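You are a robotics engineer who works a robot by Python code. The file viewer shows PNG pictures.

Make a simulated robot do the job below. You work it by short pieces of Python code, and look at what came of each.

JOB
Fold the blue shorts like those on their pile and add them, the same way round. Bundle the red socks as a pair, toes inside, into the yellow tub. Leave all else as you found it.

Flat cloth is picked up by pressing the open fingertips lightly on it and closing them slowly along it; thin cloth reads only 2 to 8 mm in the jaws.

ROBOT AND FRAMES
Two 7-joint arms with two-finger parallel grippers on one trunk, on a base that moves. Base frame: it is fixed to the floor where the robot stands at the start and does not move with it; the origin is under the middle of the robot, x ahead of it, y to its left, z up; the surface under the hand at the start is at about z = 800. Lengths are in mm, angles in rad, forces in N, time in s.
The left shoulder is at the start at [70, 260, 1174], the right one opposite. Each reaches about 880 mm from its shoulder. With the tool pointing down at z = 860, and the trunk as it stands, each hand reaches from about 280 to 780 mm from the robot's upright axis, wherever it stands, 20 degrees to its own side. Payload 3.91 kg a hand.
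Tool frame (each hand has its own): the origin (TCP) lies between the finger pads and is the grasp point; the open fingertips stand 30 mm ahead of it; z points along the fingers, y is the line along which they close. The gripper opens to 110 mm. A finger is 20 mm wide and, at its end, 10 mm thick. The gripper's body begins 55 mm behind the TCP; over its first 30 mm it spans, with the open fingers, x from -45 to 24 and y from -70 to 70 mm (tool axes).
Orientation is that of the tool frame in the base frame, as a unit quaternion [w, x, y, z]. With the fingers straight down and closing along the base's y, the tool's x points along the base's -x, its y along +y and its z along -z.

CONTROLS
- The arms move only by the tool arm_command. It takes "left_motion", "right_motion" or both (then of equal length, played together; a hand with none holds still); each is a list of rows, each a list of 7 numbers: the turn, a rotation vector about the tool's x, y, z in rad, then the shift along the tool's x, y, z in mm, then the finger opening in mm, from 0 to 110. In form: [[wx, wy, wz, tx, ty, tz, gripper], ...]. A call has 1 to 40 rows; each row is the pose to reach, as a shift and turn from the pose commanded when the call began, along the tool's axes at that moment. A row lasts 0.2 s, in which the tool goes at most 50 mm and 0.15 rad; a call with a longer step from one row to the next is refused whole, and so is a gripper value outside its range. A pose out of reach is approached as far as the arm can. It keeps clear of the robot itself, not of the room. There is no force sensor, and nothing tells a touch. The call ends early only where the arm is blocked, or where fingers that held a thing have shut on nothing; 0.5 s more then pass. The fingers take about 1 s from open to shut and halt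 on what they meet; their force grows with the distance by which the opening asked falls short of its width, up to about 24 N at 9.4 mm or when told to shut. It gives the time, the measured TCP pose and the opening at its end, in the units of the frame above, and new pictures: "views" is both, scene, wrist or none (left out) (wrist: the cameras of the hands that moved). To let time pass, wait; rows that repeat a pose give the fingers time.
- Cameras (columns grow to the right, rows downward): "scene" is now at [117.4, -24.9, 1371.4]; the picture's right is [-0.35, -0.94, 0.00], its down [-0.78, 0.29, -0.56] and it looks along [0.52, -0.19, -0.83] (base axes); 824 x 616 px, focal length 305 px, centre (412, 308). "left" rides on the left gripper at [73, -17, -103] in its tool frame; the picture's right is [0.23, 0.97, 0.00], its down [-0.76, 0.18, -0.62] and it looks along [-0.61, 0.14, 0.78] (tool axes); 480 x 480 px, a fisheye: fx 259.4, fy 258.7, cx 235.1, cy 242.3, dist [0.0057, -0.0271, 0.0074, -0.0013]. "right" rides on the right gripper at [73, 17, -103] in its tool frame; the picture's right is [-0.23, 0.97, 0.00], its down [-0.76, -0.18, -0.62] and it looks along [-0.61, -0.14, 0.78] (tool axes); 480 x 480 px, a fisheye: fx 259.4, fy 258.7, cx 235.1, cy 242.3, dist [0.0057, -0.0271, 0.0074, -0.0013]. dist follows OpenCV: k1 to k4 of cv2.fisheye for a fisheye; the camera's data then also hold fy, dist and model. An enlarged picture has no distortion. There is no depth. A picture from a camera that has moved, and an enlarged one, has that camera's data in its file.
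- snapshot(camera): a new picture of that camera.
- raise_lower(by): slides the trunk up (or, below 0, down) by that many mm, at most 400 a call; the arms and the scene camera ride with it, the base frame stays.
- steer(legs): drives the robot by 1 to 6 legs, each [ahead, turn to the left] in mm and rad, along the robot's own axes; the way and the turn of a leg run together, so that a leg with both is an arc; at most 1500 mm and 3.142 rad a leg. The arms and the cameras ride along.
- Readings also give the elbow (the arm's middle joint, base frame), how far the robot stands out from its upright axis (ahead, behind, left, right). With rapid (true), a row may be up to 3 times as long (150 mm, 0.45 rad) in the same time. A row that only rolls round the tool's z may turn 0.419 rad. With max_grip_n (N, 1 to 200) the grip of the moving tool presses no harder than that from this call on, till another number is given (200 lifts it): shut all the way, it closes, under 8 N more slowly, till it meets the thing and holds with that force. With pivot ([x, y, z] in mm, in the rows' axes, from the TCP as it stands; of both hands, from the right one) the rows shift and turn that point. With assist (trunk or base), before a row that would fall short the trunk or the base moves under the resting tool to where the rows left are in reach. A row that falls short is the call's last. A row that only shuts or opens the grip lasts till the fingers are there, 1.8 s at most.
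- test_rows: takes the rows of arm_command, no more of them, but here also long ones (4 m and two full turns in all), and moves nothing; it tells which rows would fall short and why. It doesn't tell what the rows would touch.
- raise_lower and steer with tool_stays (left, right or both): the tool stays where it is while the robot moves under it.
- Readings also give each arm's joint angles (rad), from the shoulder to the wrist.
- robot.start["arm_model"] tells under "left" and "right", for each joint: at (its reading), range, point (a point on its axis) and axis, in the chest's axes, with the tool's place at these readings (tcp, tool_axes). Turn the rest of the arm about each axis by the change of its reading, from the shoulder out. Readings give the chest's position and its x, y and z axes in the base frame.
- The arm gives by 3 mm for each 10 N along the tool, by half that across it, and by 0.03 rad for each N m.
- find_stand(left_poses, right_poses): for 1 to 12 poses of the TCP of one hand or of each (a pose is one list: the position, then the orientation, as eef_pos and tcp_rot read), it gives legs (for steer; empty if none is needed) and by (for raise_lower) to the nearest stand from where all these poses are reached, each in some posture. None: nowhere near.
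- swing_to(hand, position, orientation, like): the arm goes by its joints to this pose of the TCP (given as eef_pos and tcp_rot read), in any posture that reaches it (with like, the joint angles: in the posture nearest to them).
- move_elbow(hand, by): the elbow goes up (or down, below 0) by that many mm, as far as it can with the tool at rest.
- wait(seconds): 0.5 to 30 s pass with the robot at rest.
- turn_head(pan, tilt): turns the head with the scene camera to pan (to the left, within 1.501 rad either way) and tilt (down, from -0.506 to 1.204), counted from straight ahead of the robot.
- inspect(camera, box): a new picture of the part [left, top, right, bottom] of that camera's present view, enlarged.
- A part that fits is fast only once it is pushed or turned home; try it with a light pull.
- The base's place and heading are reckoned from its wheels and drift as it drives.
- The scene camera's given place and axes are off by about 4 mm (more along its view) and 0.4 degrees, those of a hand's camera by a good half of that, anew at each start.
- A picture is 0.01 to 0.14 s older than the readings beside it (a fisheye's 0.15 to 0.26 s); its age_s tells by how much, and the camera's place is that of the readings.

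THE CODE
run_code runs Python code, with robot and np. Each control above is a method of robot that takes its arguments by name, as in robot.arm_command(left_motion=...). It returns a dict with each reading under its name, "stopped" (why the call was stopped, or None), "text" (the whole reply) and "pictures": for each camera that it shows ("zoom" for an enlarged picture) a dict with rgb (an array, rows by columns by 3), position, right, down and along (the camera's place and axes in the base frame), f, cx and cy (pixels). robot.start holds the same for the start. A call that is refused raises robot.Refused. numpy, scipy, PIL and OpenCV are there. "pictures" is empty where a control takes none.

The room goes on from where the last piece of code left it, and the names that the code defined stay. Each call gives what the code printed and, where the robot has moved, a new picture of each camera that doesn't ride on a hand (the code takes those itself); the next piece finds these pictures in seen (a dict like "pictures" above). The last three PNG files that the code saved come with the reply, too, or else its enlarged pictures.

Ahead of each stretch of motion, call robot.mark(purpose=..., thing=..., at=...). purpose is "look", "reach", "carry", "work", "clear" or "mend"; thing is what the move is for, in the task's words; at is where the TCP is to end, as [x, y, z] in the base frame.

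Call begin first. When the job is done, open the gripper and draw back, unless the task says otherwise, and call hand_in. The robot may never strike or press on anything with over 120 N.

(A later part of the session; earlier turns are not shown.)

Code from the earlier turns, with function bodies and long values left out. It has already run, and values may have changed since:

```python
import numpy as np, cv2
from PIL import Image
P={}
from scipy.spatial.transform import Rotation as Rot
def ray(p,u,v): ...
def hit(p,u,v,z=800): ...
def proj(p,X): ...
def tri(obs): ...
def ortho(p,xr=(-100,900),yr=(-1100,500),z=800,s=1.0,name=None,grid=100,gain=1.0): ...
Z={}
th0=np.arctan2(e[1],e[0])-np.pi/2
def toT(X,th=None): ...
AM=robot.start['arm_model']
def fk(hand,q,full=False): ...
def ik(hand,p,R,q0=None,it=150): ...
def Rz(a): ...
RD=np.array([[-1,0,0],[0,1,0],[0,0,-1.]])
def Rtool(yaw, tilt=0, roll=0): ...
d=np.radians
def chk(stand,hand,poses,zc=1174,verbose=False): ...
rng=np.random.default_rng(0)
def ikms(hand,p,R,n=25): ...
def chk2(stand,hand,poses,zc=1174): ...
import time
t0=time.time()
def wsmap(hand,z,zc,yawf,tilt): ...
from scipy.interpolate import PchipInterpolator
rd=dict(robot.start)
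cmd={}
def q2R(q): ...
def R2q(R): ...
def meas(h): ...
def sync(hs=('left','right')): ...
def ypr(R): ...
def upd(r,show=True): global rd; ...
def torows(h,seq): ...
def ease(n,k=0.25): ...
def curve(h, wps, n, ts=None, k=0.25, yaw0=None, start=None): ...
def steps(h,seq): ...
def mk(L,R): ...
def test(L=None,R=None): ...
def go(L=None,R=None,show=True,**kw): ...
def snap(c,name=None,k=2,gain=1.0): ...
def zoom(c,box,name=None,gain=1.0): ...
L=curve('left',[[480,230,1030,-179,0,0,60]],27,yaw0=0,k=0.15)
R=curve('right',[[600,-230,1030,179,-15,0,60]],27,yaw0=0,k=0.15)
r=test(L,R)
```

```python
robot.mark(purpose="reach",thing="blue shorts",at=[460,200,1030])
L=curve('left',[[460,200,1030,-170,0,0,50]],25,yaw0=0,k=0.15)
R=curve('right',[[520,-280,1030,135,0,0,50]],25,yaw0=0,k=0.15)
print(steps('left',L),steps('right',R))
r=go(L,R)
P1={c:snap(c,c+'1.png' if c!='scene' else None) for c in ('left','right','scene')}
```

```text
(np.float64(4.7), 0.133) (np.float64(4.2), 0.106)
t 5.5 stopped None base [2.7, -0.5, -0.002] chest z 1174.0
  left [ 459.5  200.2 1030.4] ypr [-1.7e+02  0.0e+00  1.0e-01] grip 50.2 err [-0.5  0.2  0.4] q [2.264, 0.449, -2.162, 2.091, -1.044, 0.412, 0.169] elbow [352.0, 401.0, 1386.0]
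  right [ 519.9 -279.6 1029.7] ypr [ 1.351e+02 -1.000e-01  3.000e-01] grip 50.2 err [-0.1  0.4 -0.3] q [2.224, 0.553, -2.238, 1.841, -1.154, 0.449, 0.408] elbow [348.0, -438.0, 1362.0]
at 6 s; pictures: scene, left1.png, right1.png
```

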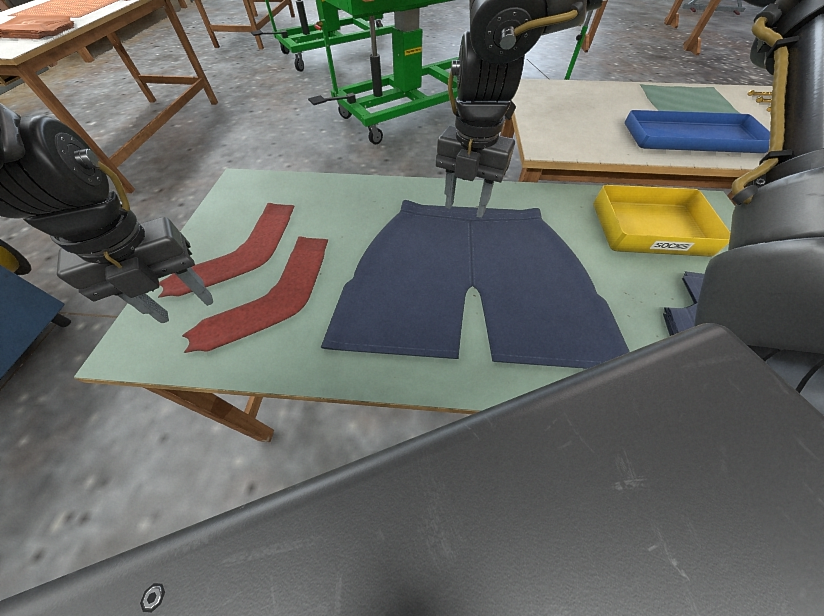

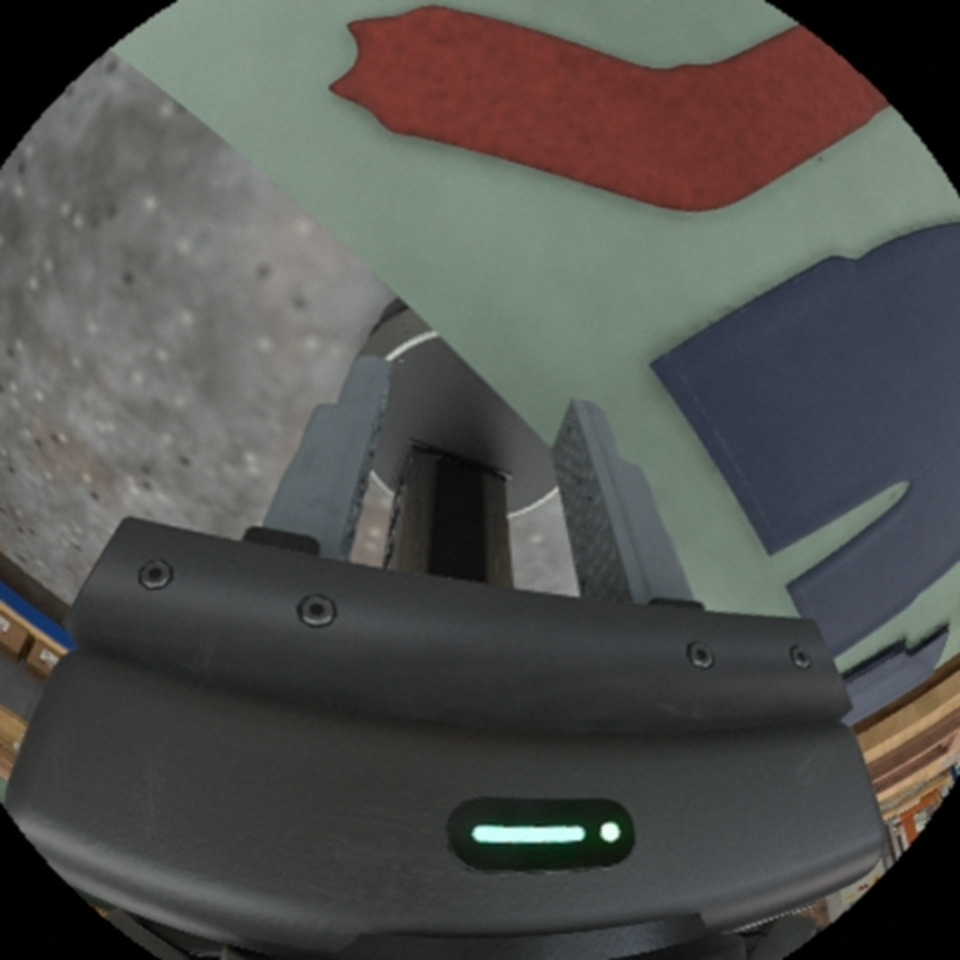

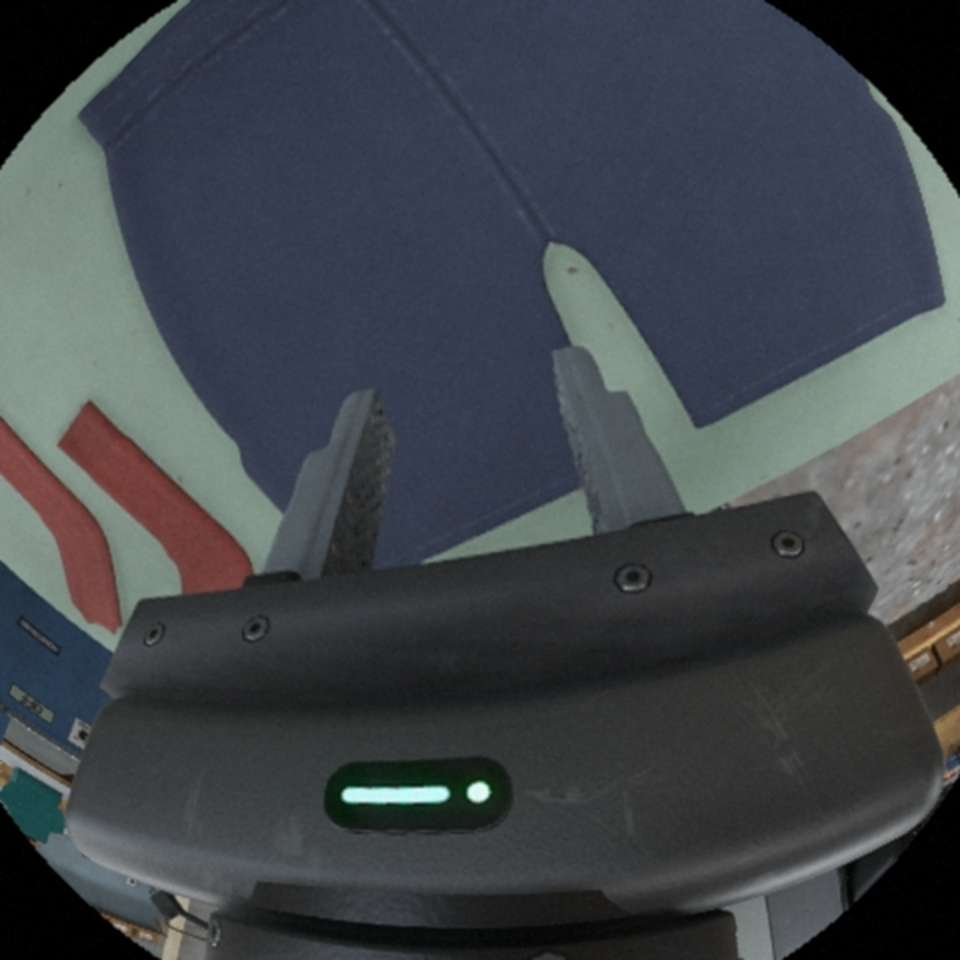

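```python
pl=P1['left']; pr=P1['right']; S1=P1['scene']
for z in (150,200,250,300,350):
    print(z,'ring',[np.round(np.hypot(*hit(pl,u/2,v/2,z)[:2])) for u,v in [(388,357),(436,333),(372,472),(390,492),(510,516),(556,489)]],'mast',[hit(pl,u/2,v/2,z)[:2].round() for u,v in [(414,446),(508,478),(396,490)]])
zoom('left',[160,130,320,300],'z1.png',1.8)
for nm,o in [('hemLo',[(P['scene'],321.5,347),(P['left'],132,18),(P['right'],467,114.5),(pl,325.5,182)]),('crotch',[(P['scene'],472.5,286),(P['right'],248,156.5),(pr,276,120.5),(pl,454.5,241)]),('hemLi',[(P['scene'],458.5,358),(P['right'],312.5,26),(pl,385.5,277)]),('hemRi',[(P['scene'],493,361),(P['right'],253.5,10),(pl,393,293),(pr,348.5,213.5)]),('spot',[(P['right'],248.7,137.5),(pr,286,135)]),('toe',[(P['left'],341,135.5),(pl,165,44.5)])]:
    print(nm,tri(o))
for nm,(u,v) in {'waistR':(540,208.5),'waistL':(404,200.5),'waistC':(472,207.5)}.items(): print(nm,toT(hit(S1,u,v,808)).round())
print('hemRo',toT(hit(pr,472,152,808)).round(),'waistL',toT(hit(pr,39.5,58.5,808)).round())
```

```text
150 ring [np.float64(216.0), np.float64(196.0), np.float64(291.0), np.float64(305.0), np.float64(327.0), np.float64(306.0)] mast [array([-138.,   83.]), array([-137., -156.]), array([-279.,   81.])]
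200 ring [np.float64(225.0), np.float64(214.0), np.float64(261.0), np.float64(268.0), np.float64(282.0), np.float64(270.0)] mast [array([-104.,   90.]), array([-104., -137.]), array([-238.,   88.])]
250 ring [np.float64(235.0), np.float64(232.0), np.float64(233.0), np.float64(233.0), np.float64(238.0), np.float64(235.0)] mast [array([-70.,  98.]), array([ -70., -117.]), array([-197.,   96.])]
300 ring [np.float64(247.0), np.float64(251.0), np.float64(209.0), np.float64(201.0), np.float64(195.0), np.float64(204.0)] mast [array([-36., 105.]), array([-36., -97.]), array([-156.,  103.])]
350 ring [np.float64(261.0), np.float64(269.0), np.float64(191.0), np.float64(173.0), np.float64(153.0), np.float64(177.0)] mast [array([ -2., 113.]), array([ -2., -78.]), array([-115.,  111.])]
hemLo (array([441.5920791 ,  52.89684153, 807.75293663]), array([3. , 2.9, 1.7, 1. ]))
crotch (array([ 479.22638292, -312.87683427,  804.35641745]), array([3.5, 3.2, 3.2, 1.2]))
hemLi (array([ 324.458897  , -201.63880259,  805.96954706]), array([1.6, 2.5, 1.2]))
hemRi (array([ 295.08991833, -265.40260419,  805.44034463]), array([2.2, 2.4, 2.2, 3.6]))
spot (array([ 454.4525255 , -305.75494213,  792.19048414]), array([0.4, 0.4]))
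toe (array([528.9729428 , 318.79633742, 811.0386518 ]), array([1.4, 1.4]))
waistR [ 863. -275.]
waistL [865. 114.]
waistC [850. -82.]
hemRo [ 378. -394.] waistL [857. 115.]
at 6 s; pictures: z1.png
```

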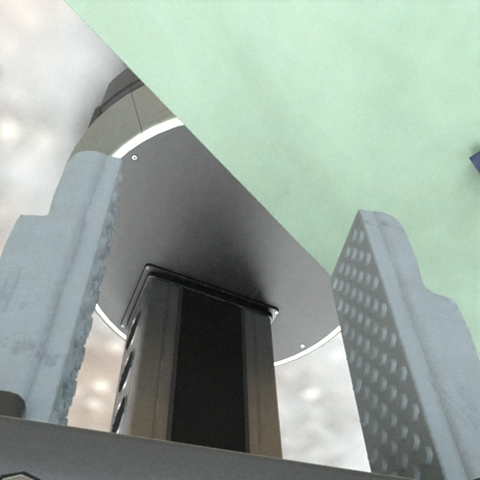

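```python
robot.mark(purpose="reach",thing="blue shorts",at=[180,-470,1030])
r=robot.steer(legs=[[0,-1.616]]); upd(r,False); sync(); upd(r)
S2=r['pictures']['scene']
u,v=proj(S2,[200,-790,825]); print(u,v)
Z['pile0']=zoom('scene',[u-80,v-60,u+80,v+60],'z1.png',1.5)
```

```text
t 10.0 stopped None base [2.2, 0.8, -1.612] chest z 1173.9
  left [ 181.8 -467.8 1029.8] ypr [97.9  0.2 -0. ] grip 50.2 err [0. 0. 0.] q [2.26, 0.445, -2.162, 2.086, -1.047, 0.414, 0.169] elbow [386.0, -369.0, 1385.0]
  right [-299.6 -508.6 1029.9] ypr [42.8 -0.1  0.3] grip 50.2 err [0. 0. 0.] q [2.222, 0.553, -2.236, 1.841, -1.155, 0.449, 0.41] elbow [-452.0, -330.0, 1362.0]
221.6050218034842 250.89507241363776
at 10 s; pictures: scene, z1.png
```

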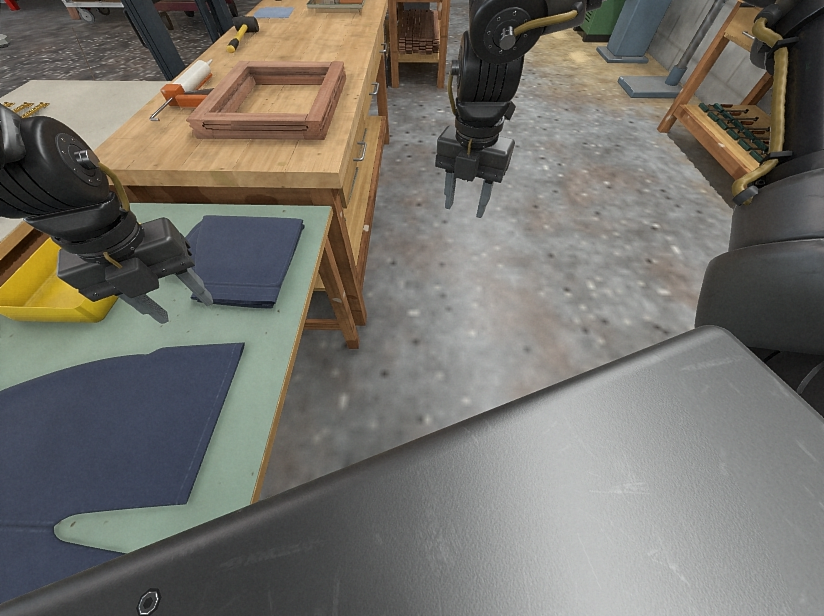

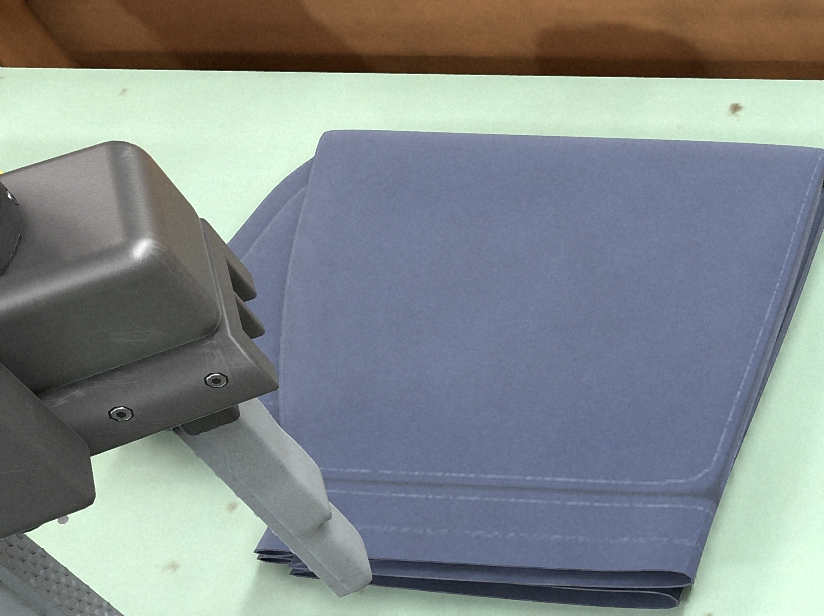

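```python
robot.mark(purpose="reach",thing="blue shorts",at=[480,-410,1030])
r=robot.steer(legs=[[309,0],[0,1.0]]); upd(r,False); sync(); upd(r)
S3=r['pictures']['scene']
def TB(a,b,z): return np.array([a*np.cos(th0)-b*np.sin(th0),a*np.sin(th0)+b*np.cos(th0),z])
def inT(p):
    q=dict(p); M=Rz(-th0)
    for k in ('position','right','down','along'): q[k]=M@np.array(p[k])
    return q
print(toT(rd['robot x, y, heading']),np.degrees(rd['robot x, y, heading'][2]-th0))
u,v=proj(S3,TB(480,-630,820)); print(u,v)
Z['pile1']=zoom('scene',[u-130,v-95,u+130,v+100],'z1.png',1.5)
ortho(inT(S3),xr=(250,1000),yr=(-900,350),z=806,s=1.2,name='o.png',gain=1.2);
```

```text
t 14.8 stopped None base [-9.0, -311.6, -0.619] chest z 1173.9
  left [ 479.4 -417.3 1029.7] ypr [1.546e+02 1.000e-01 0.000e+00] grip 50.2 err [0. 0. 0.] q [2.26, 0.447, -2.161, 2.086, -1.047, 0.412, 0.169] elbow [509.0, -191.0, 1385.0]
  right [ 250.3 -842.5 1029.7] ypr [99.5  0.   0.2] grip 50.2 err [0. 0. 0.] q [2.222, 0.553, -2.234, 1.84, -1.155, 0.449, 0.408] elbow [18.0, -871.0, 1362.0]
[ 124.00756903 -286.00294199] -10.370665585921122
471.7699882053112 310.0969156449741
at 15 s; pictures: scene, z1.png, o.png
```

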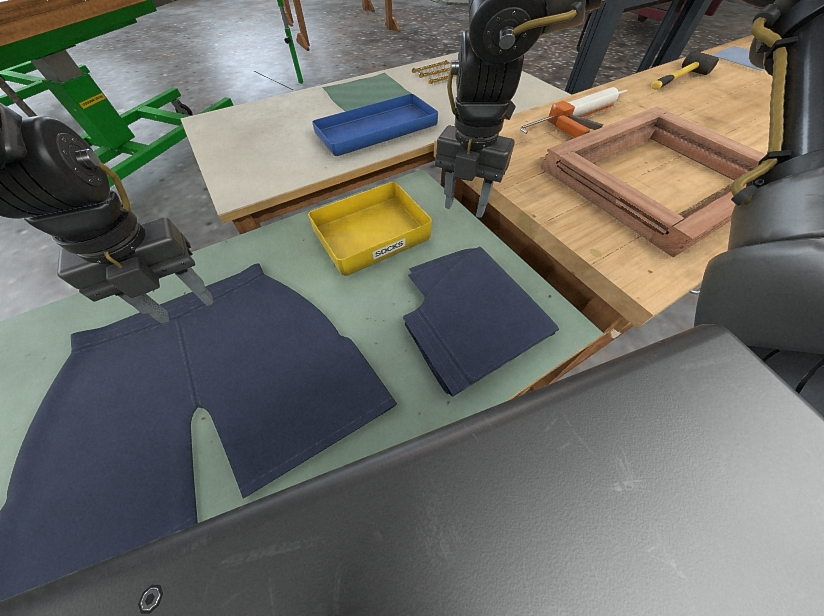

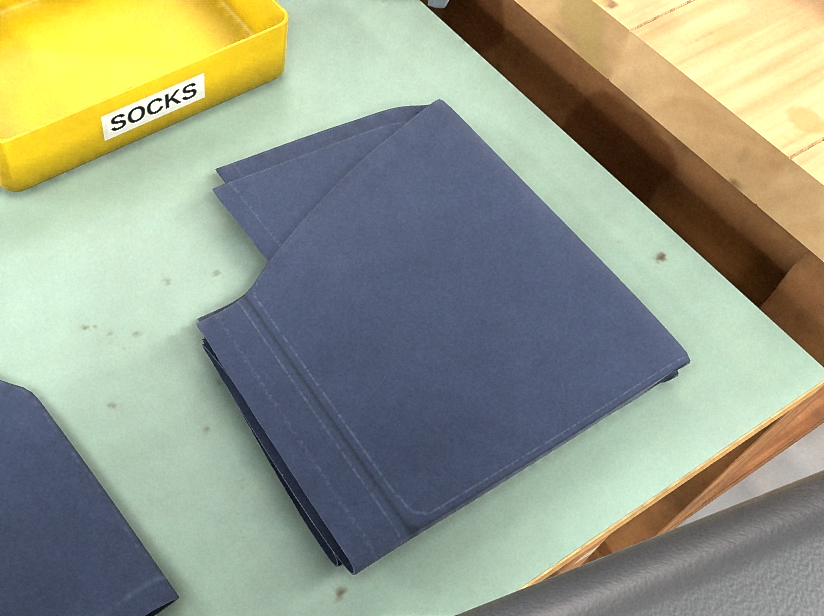

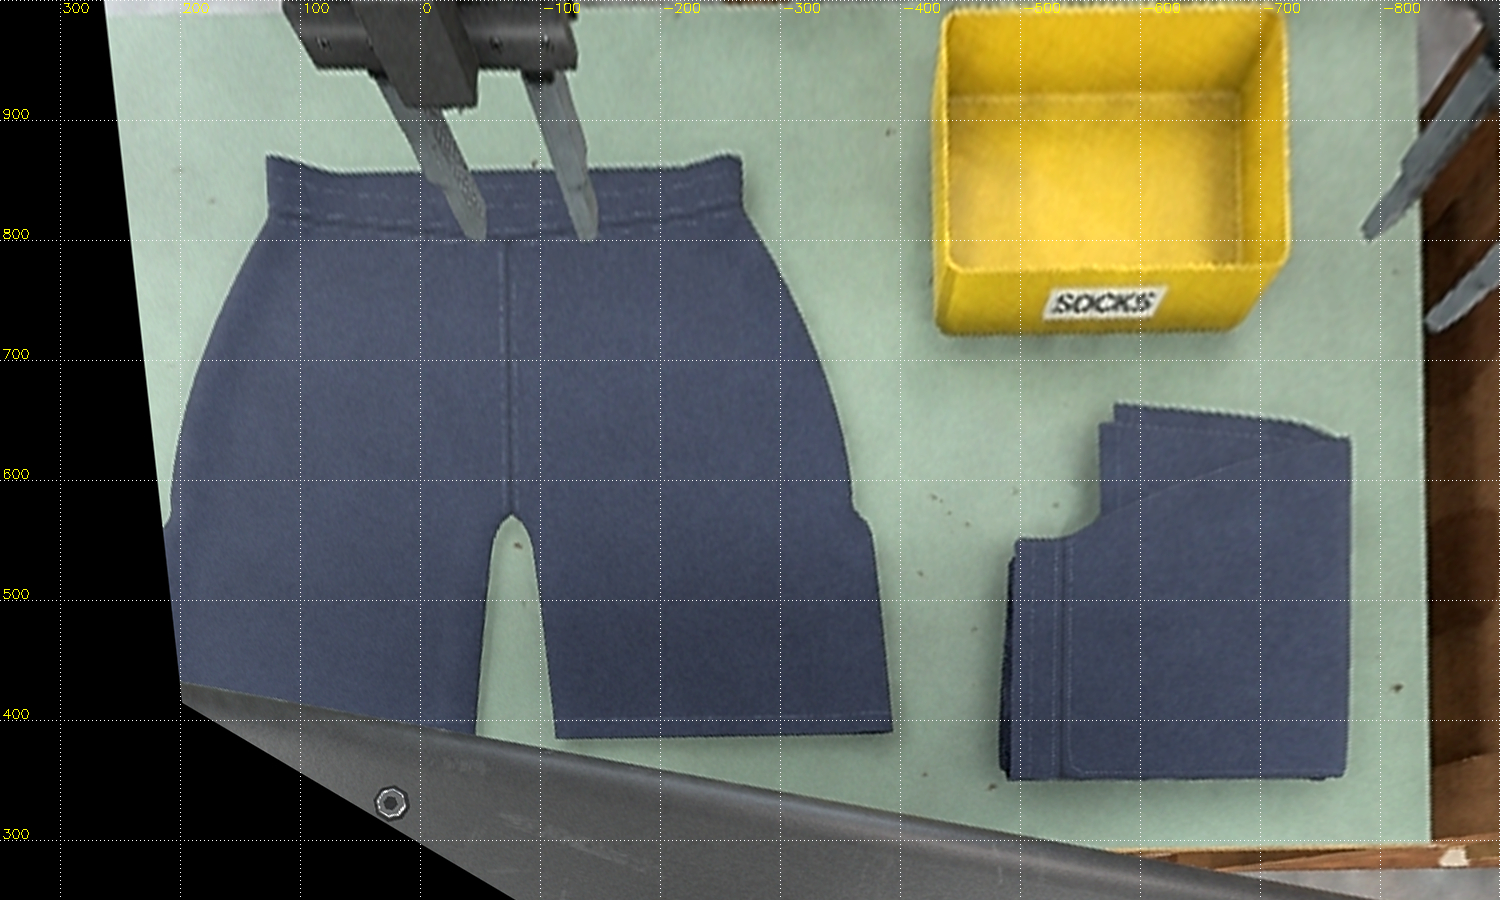

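```python
Z['pa']=zoom('scene',[395,255,475,335],'z1.png',1.8)
Z['pb']=zoom('scene',[420,345,490,405],'z2.png',1.8)
Z['pc']=zoom('scene',[510,305,570,360],'z3.png',1.8)
```

```text
at 15 s; pictures: z1.png, z2.png, z3.png
```

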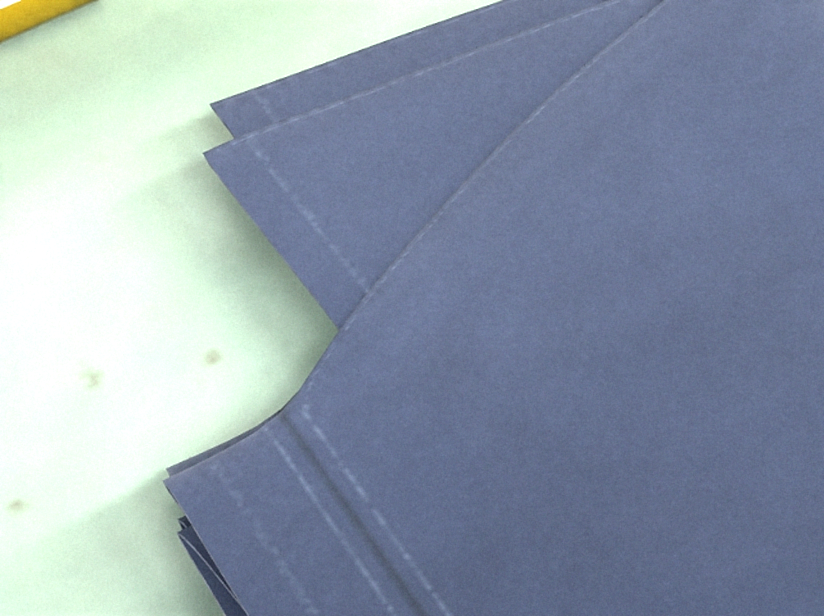

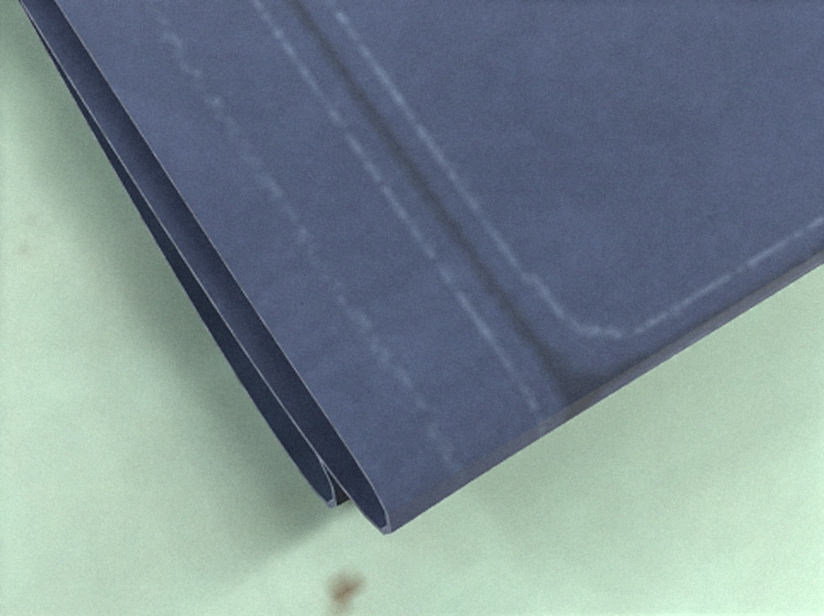

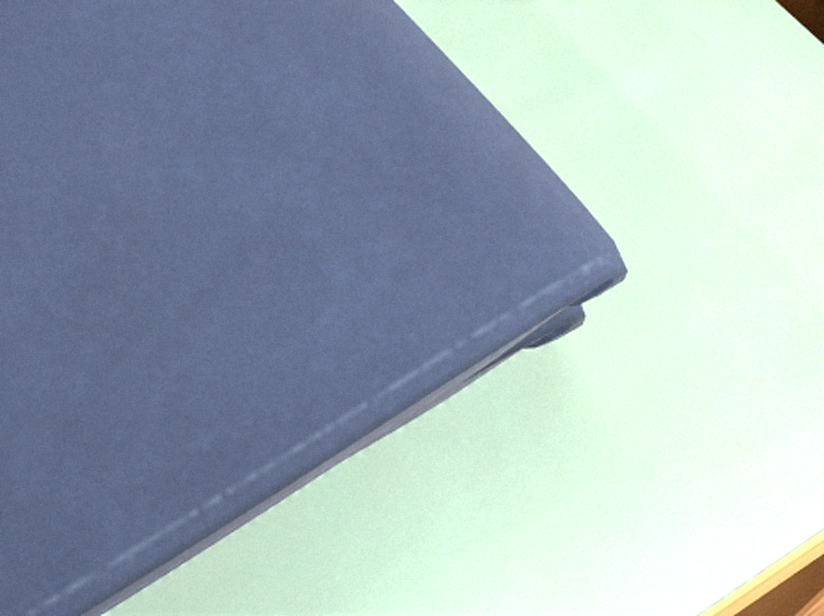

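```python
P3={'scene':S3,'left':snap('left','l.png',gain=1.3),'right':snap('right','r.png',gain=1.3)}
a=ortho(inT(P3['right']),xr=(280,700),yr=(-800,-350),z=830,s=1.6,gain=1.4,grid=50)
b=ortho(inT(Z['pile1']),xr=(280,700),yr=(-800,-350),z=830,s=1.6,gain=1.4,grid=50)
Image.fromarray(np.hstack([a,b])).save('o.png')
```

```text
at 15 s; pictures: l.png, r.png, o.png
```

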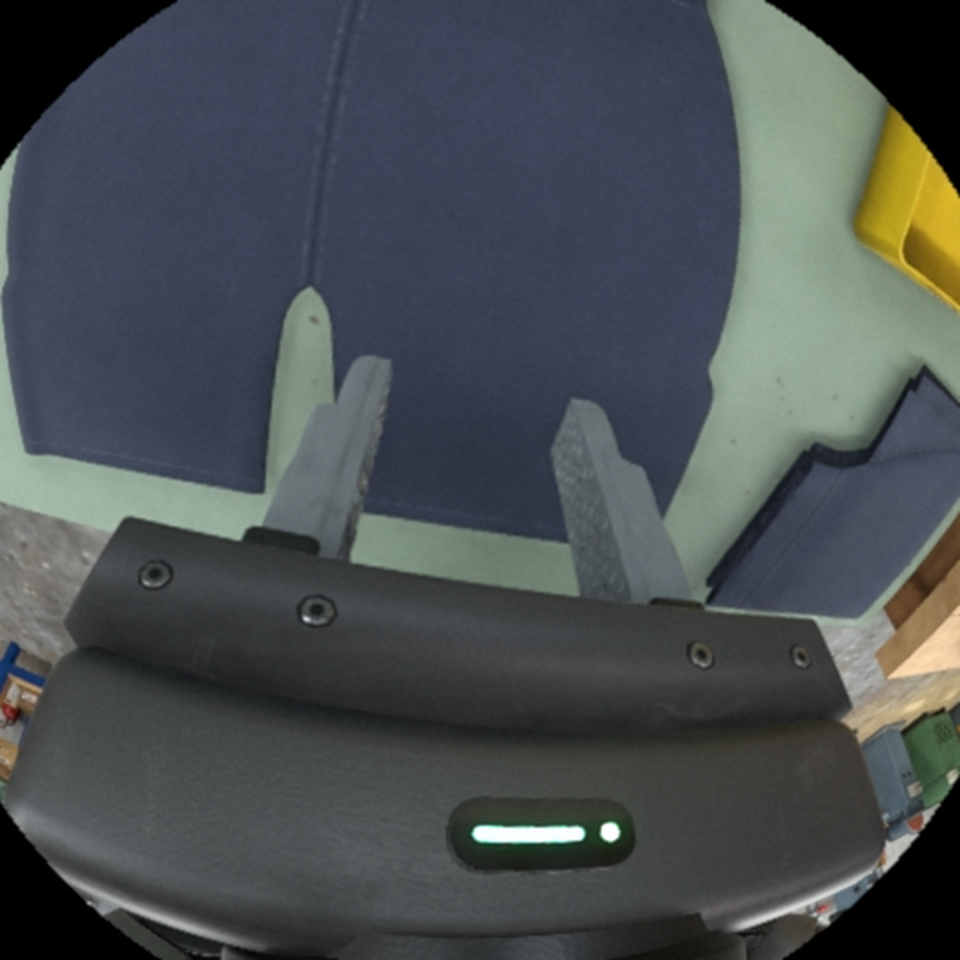

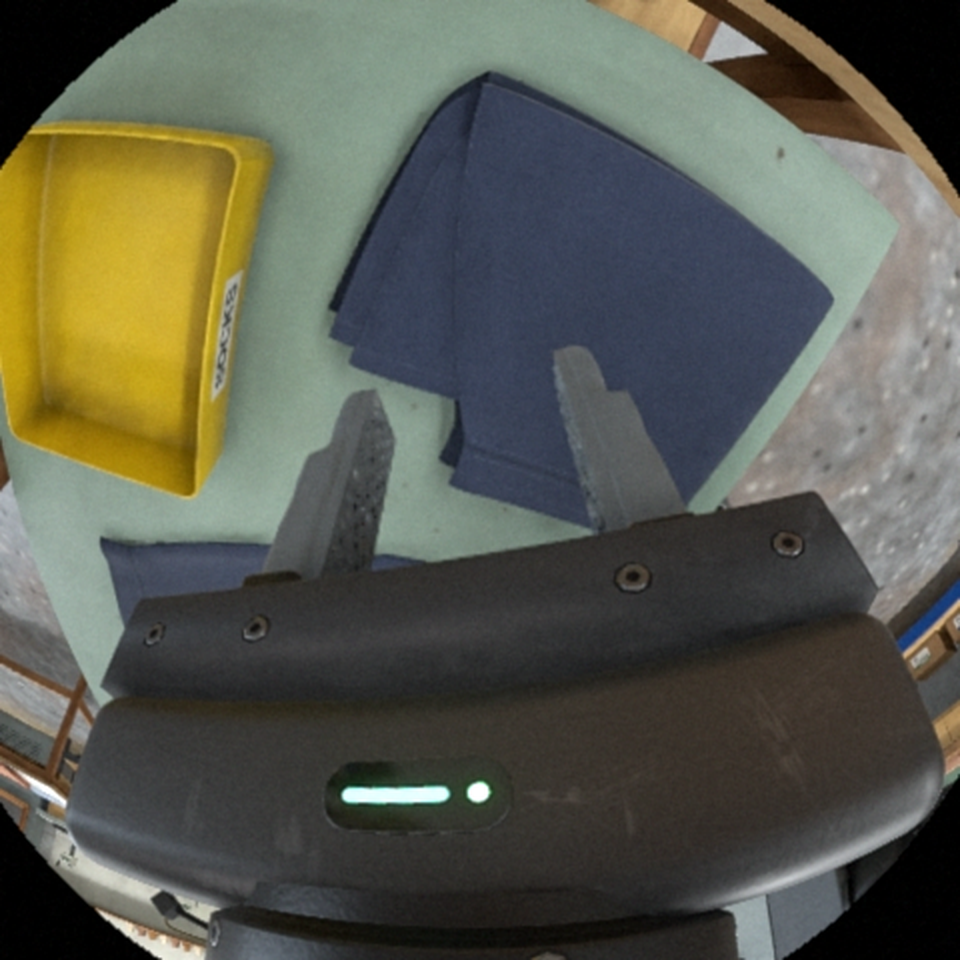

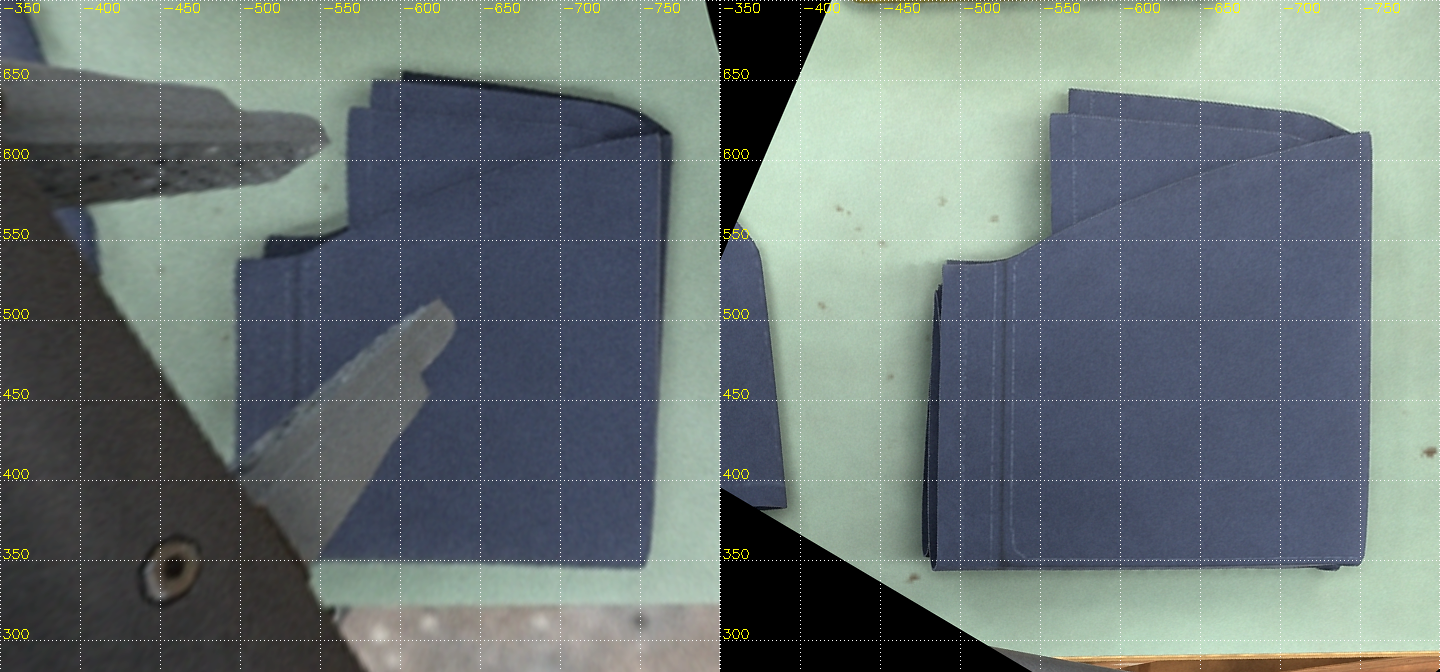

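```python
def spot(p,X,rad=5):
    u,v=proj(p,X); u=float(u);v=float(v)
    g=cv2.GaussianBlur(p['rgb'][:,:,1].astype(np.float32),(0,0),0.8); bg=cv2.medianBlur(p['rgb'][:,:,1],11 if rad<8 else 31).astype(np.float32); dd=bg-g
    i,j=int(round(v)),int(round(u)); w=dd[i-rad:i+rad+1,j-rad:j+rad+1]
    k=np.unravel_index(w.argmax(),w.shape); i2,j2=i-rad+k[0],j-rad+k[1]
    r=2 if rad<8 else 5
    w=np.clip(dd[i2-r:i2+r+1,j2-r:j2+r+1]-0.3*w.max(),0,None); yy,xx=np.mgrid[-r:r+1,-r:r+1]
    return p,j2+(w*xx).sum()/w.sum(),i2+(w*yy).sum()/w.sum()
Pz=Z['pile1']
for nm,uv,cams in [('s1',(661,257),['right']),('s2',(216,273),['right','left']),('s3',(167,282),['left']),('s4',(112,405),['left']),('s5',(206,429),['left']),('s6',(85,327),['left'])]:
    X=hit(Pz,*uv,802); obs=[spot(Pz,X,8)]+[spot(P3[c],X,4) for c in cams]
    X,res=tri(obs); print(nm,toT(X).round(1),X[2].round(1),res,[(round(o[1],1),round(o[2],1)) for o in obs])
    if len(cams)==2: print(' hands only',tri(obs[1:]))
X=TB(545,-82,802); obs=[spot(S3,X,4),spot(P3['left'],X,6)]; print(tri(obs),[(round(o[1],1),round(o[2],1)) for o in obs])
X=np.array([454,-305,800.]); obs=[spot(S1,X,3),spot(P['right'],X,4),spot(P1['right'],X,4)]; print(tri(obs),[(round(o[1],1),round(o[2],1)) for o in obs])
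print('corner',tri([(Pz,823.5,372),(P3['right'],449,113)]))
Z['hem']=zoom('scene',[355,365,425,425],'z1.png',1.6)
Z['wst']=zoom('scene',[225,245,295,300],'z2.png',1.6)
```

```text
s1 [ 426.9 -819.7] 801.5 [1.6 1.6] [(np.float64(660.7), np.float64(256.6)), (np.float64(389.8), np.float64(76.3))]
s2 [ 580.  -533.3] 800.5 [2.4 1.9 1.7] [(np.float64(215.9), np.float64(272.6)), (np.float64(206.5), np.float64(202.9)), (np.float64(425.4), np.float64(208.2))]
 hands only (array([ 297.59686716, -730.20764519,  800.09798441]), array([0.9, 0.9]))
s3 [ 590.7 -496.6] 804.5 [0.5 0.5] [(np.float64(167.0), np.float64(281.3)), (np.float64(417.2), np.float64(198.2))]
s4 [ 522.2 -417.5] 804.8 [0.2 0.2] [(np.float64(111.6), np.float64(405.0)), (np.float64(366.4), np.float64(220.3))]
s5 [ 475.5 -461.9] 804.1 [0.4 0.4] [(np.float64(206.0), np.float64(428.8)), (np.float64(372.5), np.float64(245.8))]
s6 [ 585.7 -428.8] 804.9 [0.5 0.5] [(np.float64(84.6), np.float64(327.2)), (np.float64(388.9), np.float64(189.9))]
(array([ 460.21129367, -304.67926109,  804.99877285]), array([0.4, 0.4])) [(np.float64(203.1), np.float64(418.1)), (np.float64(156.5), np.float64(159.5))]
(array([ 456.63397573, -305.45286128,  798.8978308 ]), array([3.4, 3.5, 1.4])) [(np.float64(474.0), np.float64(295.1)), (np.float64(248.8), np.float64(137.7)), (np.float64(285.5), np.float64(134.8))]
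corner (array([ -85.82282218, -891.0527475 ,  803.18912361]), array([1.8, 1.8]))
at 15 s; pictures: z1.png, z2.png
```

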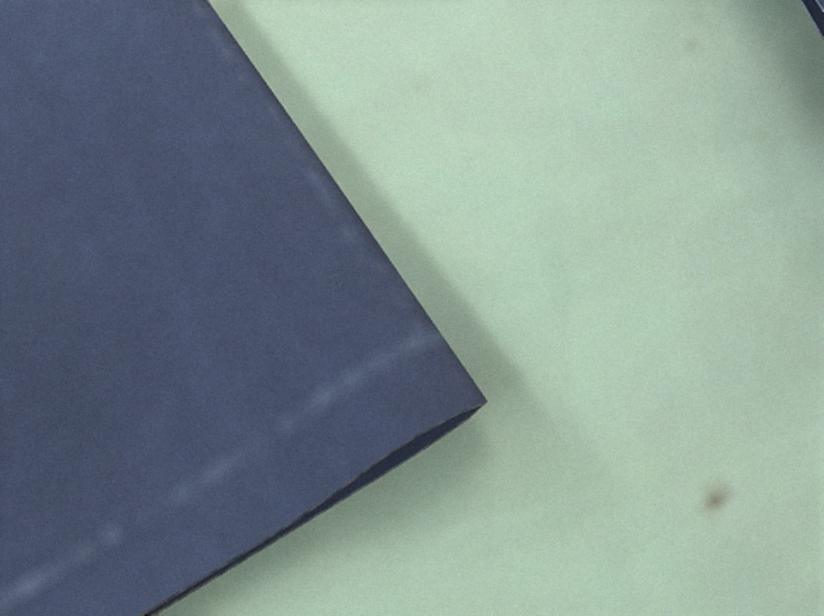

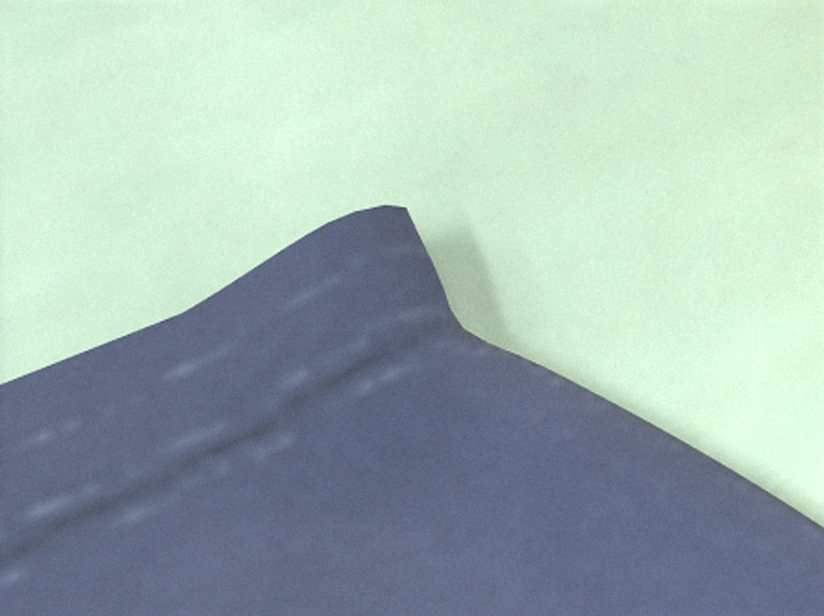

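```python
D0=np.degrees(th0)
def tw(wps): return [[*TB(*w[:3]),w[3]+D0,*w[4:]] for w in wps]
def tcurve(h,wps,n,**kw): return curve(h,tw(wps),n,**kw)
def whereT(h):
    p,R=meas(h); y=np.degrees(ypr(R)); return np.r_[toT(p),p[2],(y[0]-D0)%360,y[1:]].round(1)
def cmdT(h):
    p,R,g=cmd[h]; y=np.degrees(ypr(R)); return np.r_[toT(p),p[2],(y[0]-D0)%360,y[1:],g].round(1)
def st():
    for h in ('left','right'): print(h,'T',whereT(h),'cmd',cmdT(h),'grip',rd[h+'_grip_width'])
    print('base T',toT(rd['robot x, y, heading']).round(1),np.degrees(rd['robot x, y, heading'][2]-th0).round(1))
st()
print('hem corner',toT(hit(Z['hem'],487,402,805)),'side',toT(hit(Z['hem'],208,0,805)),'hem',toT(hit(Z['hem'],148,615,805)))
L=tcurve('left',[[440,-335,930,183,0,0,46],[408,-362,865,185,0,0,44]],13,k=0.35)
r=test(L)
if 'every row is in reach' in r['text']:
    robot.mark(purpose="reach",thing="blue shorts",at=list(L[-1][0]))
    go(L); st()
    PL=snap('left','l.png',gain=1.4)
```

```text
left T [ 6.1110e+02 -1.7460e+02  1.0297e+03  1.7970e+02  1.0000e-01  0.0000e+00] cmd [ 6.1110e+02 -1.7460e+02  1.0297e+03  1.7970e+02  1.0000e-01  0.0000e+00
  5.0000e+01] grip 50.2
right T [ 5.8400e+02 -6.5680e+02  1.0297e+03  1.2460e+02  0.0000e+00  2.0000e-01] cmd [ 5.8400e+02 -6.5680e+02  1.0297e+03  1.2460e+02  0.0000e+00  2.0000e-01
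  5.0000e+01] grip 50.2
base T [ 124. -286.] -10.4
hem corner [ 389.42813416 -394.31818813] side [ 484.54246722 -385.44067404] hem [ 387.3161841  -325.90782002]
left max step (np.float64(35.8), 0.012)
every row is in reach
t 17.8 stopped None base [-9.0, -311.6, -0.619] chest z 1173.8
  left [ 215.8 -500.1  864.2] ypr [ 1.6e+02 -1.0e-01 -2.0e-01] grip 44.1 err [-0.2  0.8 -0.8] q [1.845, -0.272, -2.005, 2.162, -1.007, -0.045, 1.059] elbow [405.0, -448.0, 1258.0]
  right [ 250.1 -842.2 1029.9] ypr [99.5 -0.1  0.2] grip 50.2 err [-0.2  0.3  0.2] q [2.222, 0.553, -2.234, 1.84, -1.155, 0.45, 0.41] elbow [18.0, -871.0, 1362.0]
left T [ 4.075e+02 -3.614e+02  8.642e+02  1.851e+02 -1.000e-01 -2.000e-01] cmd [ 408. -362.  865.  185.   -0.    0.   44.] grip 44.1
right T [ 5.8370e+02 -6.5660e+02  1.0299e+03  1.2460e+02 -1.0000e-01  2.0000e-01] cmd [ 5.8400e+02 -6.5680e+02  1.0297e+03  1.2460e+02  0.0000e+00  2.0000e-01
  5.0000e+01] grip 50.2
base T [ 124. -286.] -10.4
at 18 s; pictures: scene, l.png
```

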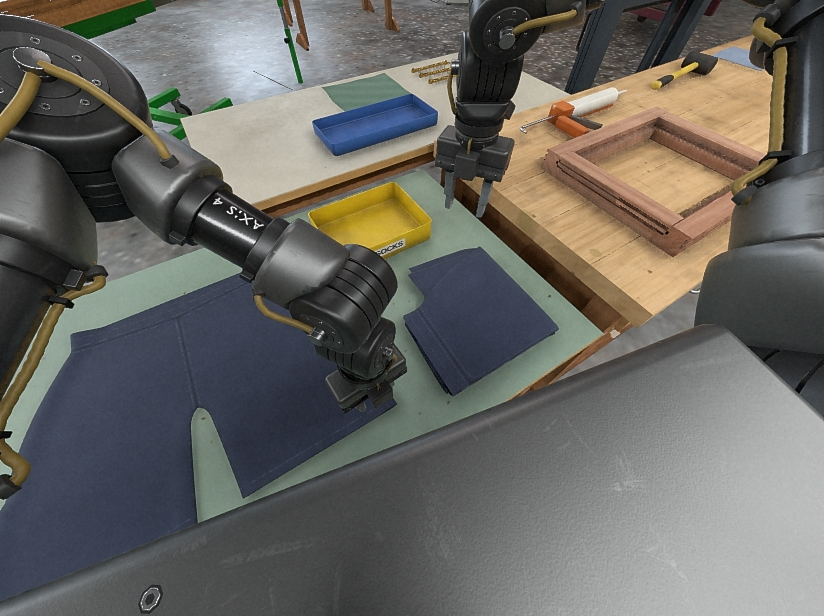

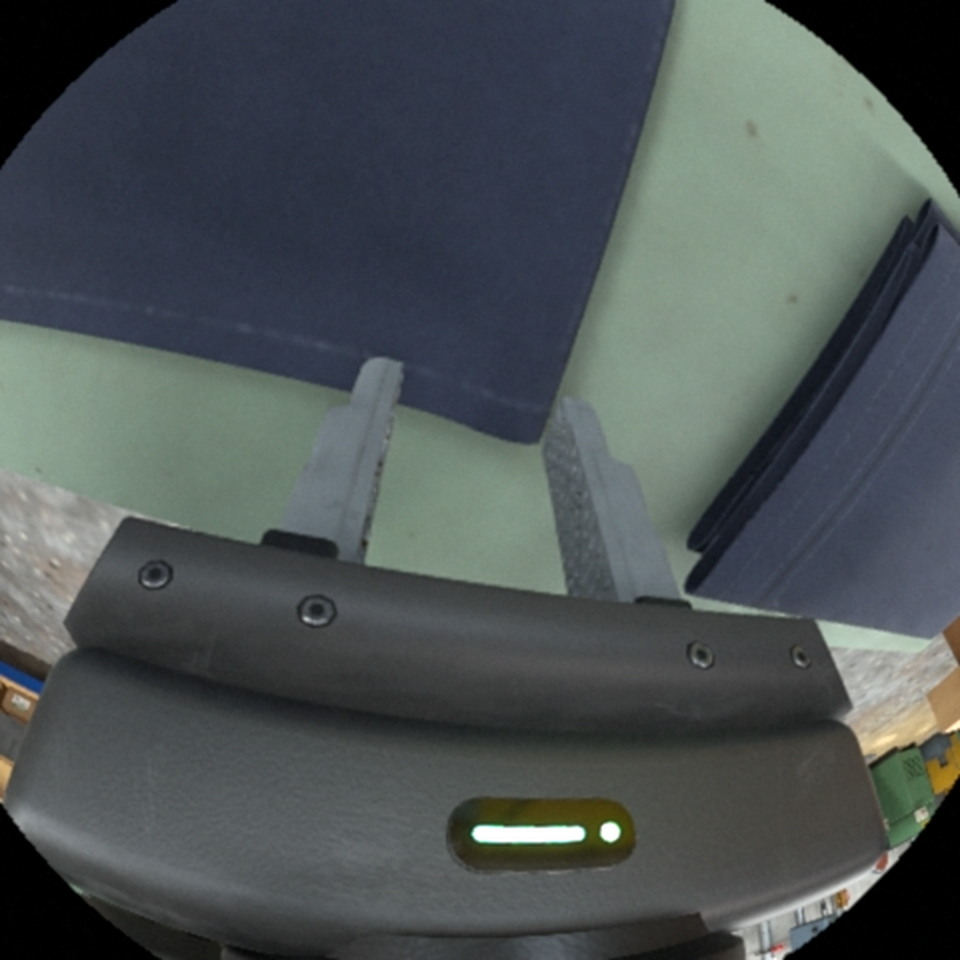

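```python
np.set_printoptions(suppress=True,precision=2)
for nm,uv0,uv1 in [('s4',(366.4,220.3),(375.5,64.5)),('s5',(372.5,245.8),(396,149.5))]:
    o1=spot(PL,hit(PL,*uv1,802),4); X,res=tri([(P3['left'],*uv0),o1]); print(nm,toT(X),X[2],res)
def tips(h,pose=None,g=None):
    p,R=meas(h) if pose is None else pose; g=rd[h+'_grip_width'] if g is None else g
    return [np.array([p+R@np.array([x,s*(g/2+y),30]) for x,y in [(-10,0),(10,0),(10,10),(-10,10)]]) for s in (1,-1)]
def overlay(p,polys,name,k=2,gain=1.4,cols=None):
    im=cv2.resize(np.clip(p['rgb']*float(gain),0,255).astype(np.uint8),None,fx=k,fy=k,interpolation=cv2.INTER_CUBIC)
    for i,poly in enumerate(polys):
        u,v=proj(p,poly); cv2.polylines(im,[np.round(np.c_[(u+.5)*k-.5,(v+.5)*k-.5]).astype(np.int32)],True,(255,255,0) if cols is None else cols[i],1)
    Image.fromarray(im).save(name)
T=tips('left'); T2=[t.copy() for t in T]
for t in T2: t[:,2]=806
overlay(PL,T+T2,'l.png')
for z in (802,806,810): print(z,[toT(hit(PL,u/2,v/2,z)) for u,v in [(538,441),(600,255),(350,390)]])
```

```text
s4 [ 520.36 -420.55] 800.8900548903944 [0.2 0.2]
s5 [ 473.85 -464.12] 801.6488829510669 [0.4 0.4]
802 [array([ 382.01, -397.27]), array([ 456.31, -389.47]), array([ 381.75, -323.92])]
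806 [array([ 384.34, -395.85]), array([ 456.83, -388.24]), array([ 384.08, -324.28])]
810 [array([ 386.66, -394.43]), array([ 457.36, -387.01]), array([ 386.41, -324.64])]
at 18 s; pictures: l.png
```

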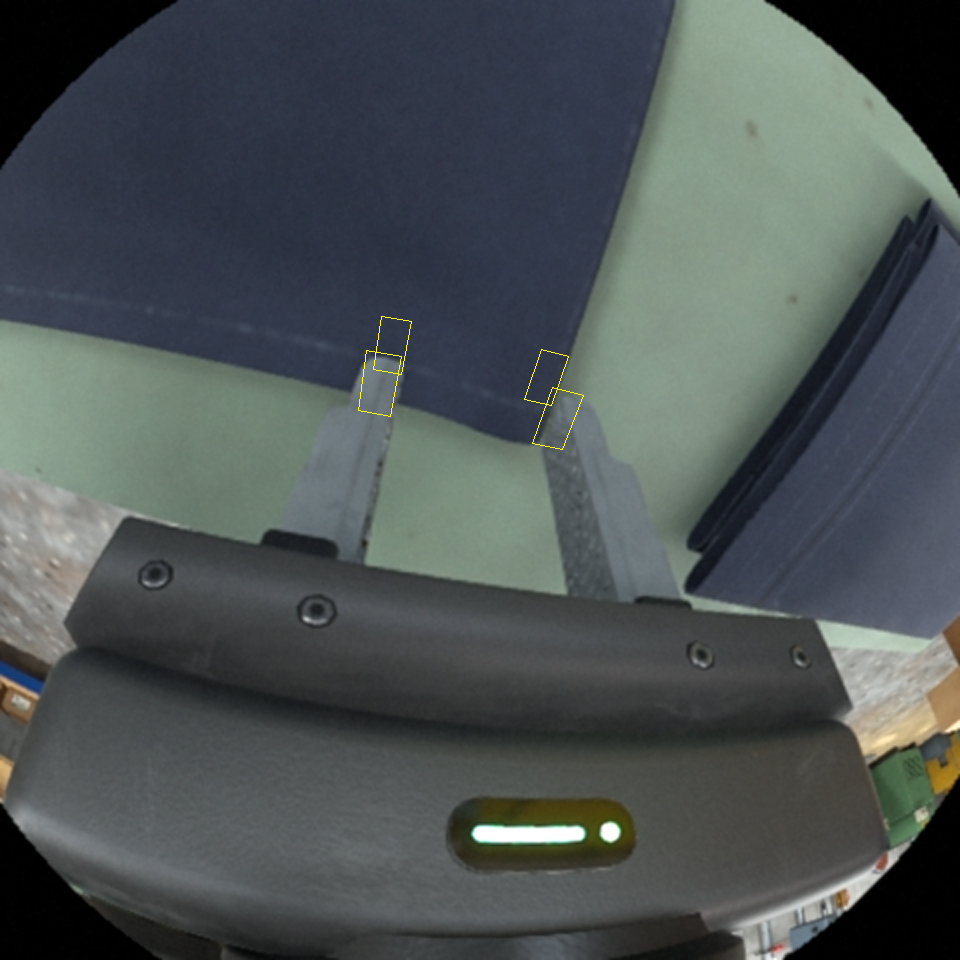

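```python
L=tcurve('left',[[407,-362,829.5,185,0,0,44]],6,k=0.5)
robot.mark(purpose="reach",thing="blue shorts",at=list(L[-1][0]))
go(L,show=False); st()
PL=snap('left','l.png',gain=1.4)
```

```text
left T [ 407.4 -361.2  832.3  185.1   -0.2   -0.2] cmd [ 407.  -362.   829.5  185.    -0.     0.    44. ] grip 44.1
right T [ 583.6 -656.4 1030.3  124.6   -0.1    0.2] cmd [ 584.  -656.8 1029.7  124.6    0.     0.2   50. ] grip 50.2
base T [ 124. -286.] -10.4
at 19 s; pictures: scene, l.png
```

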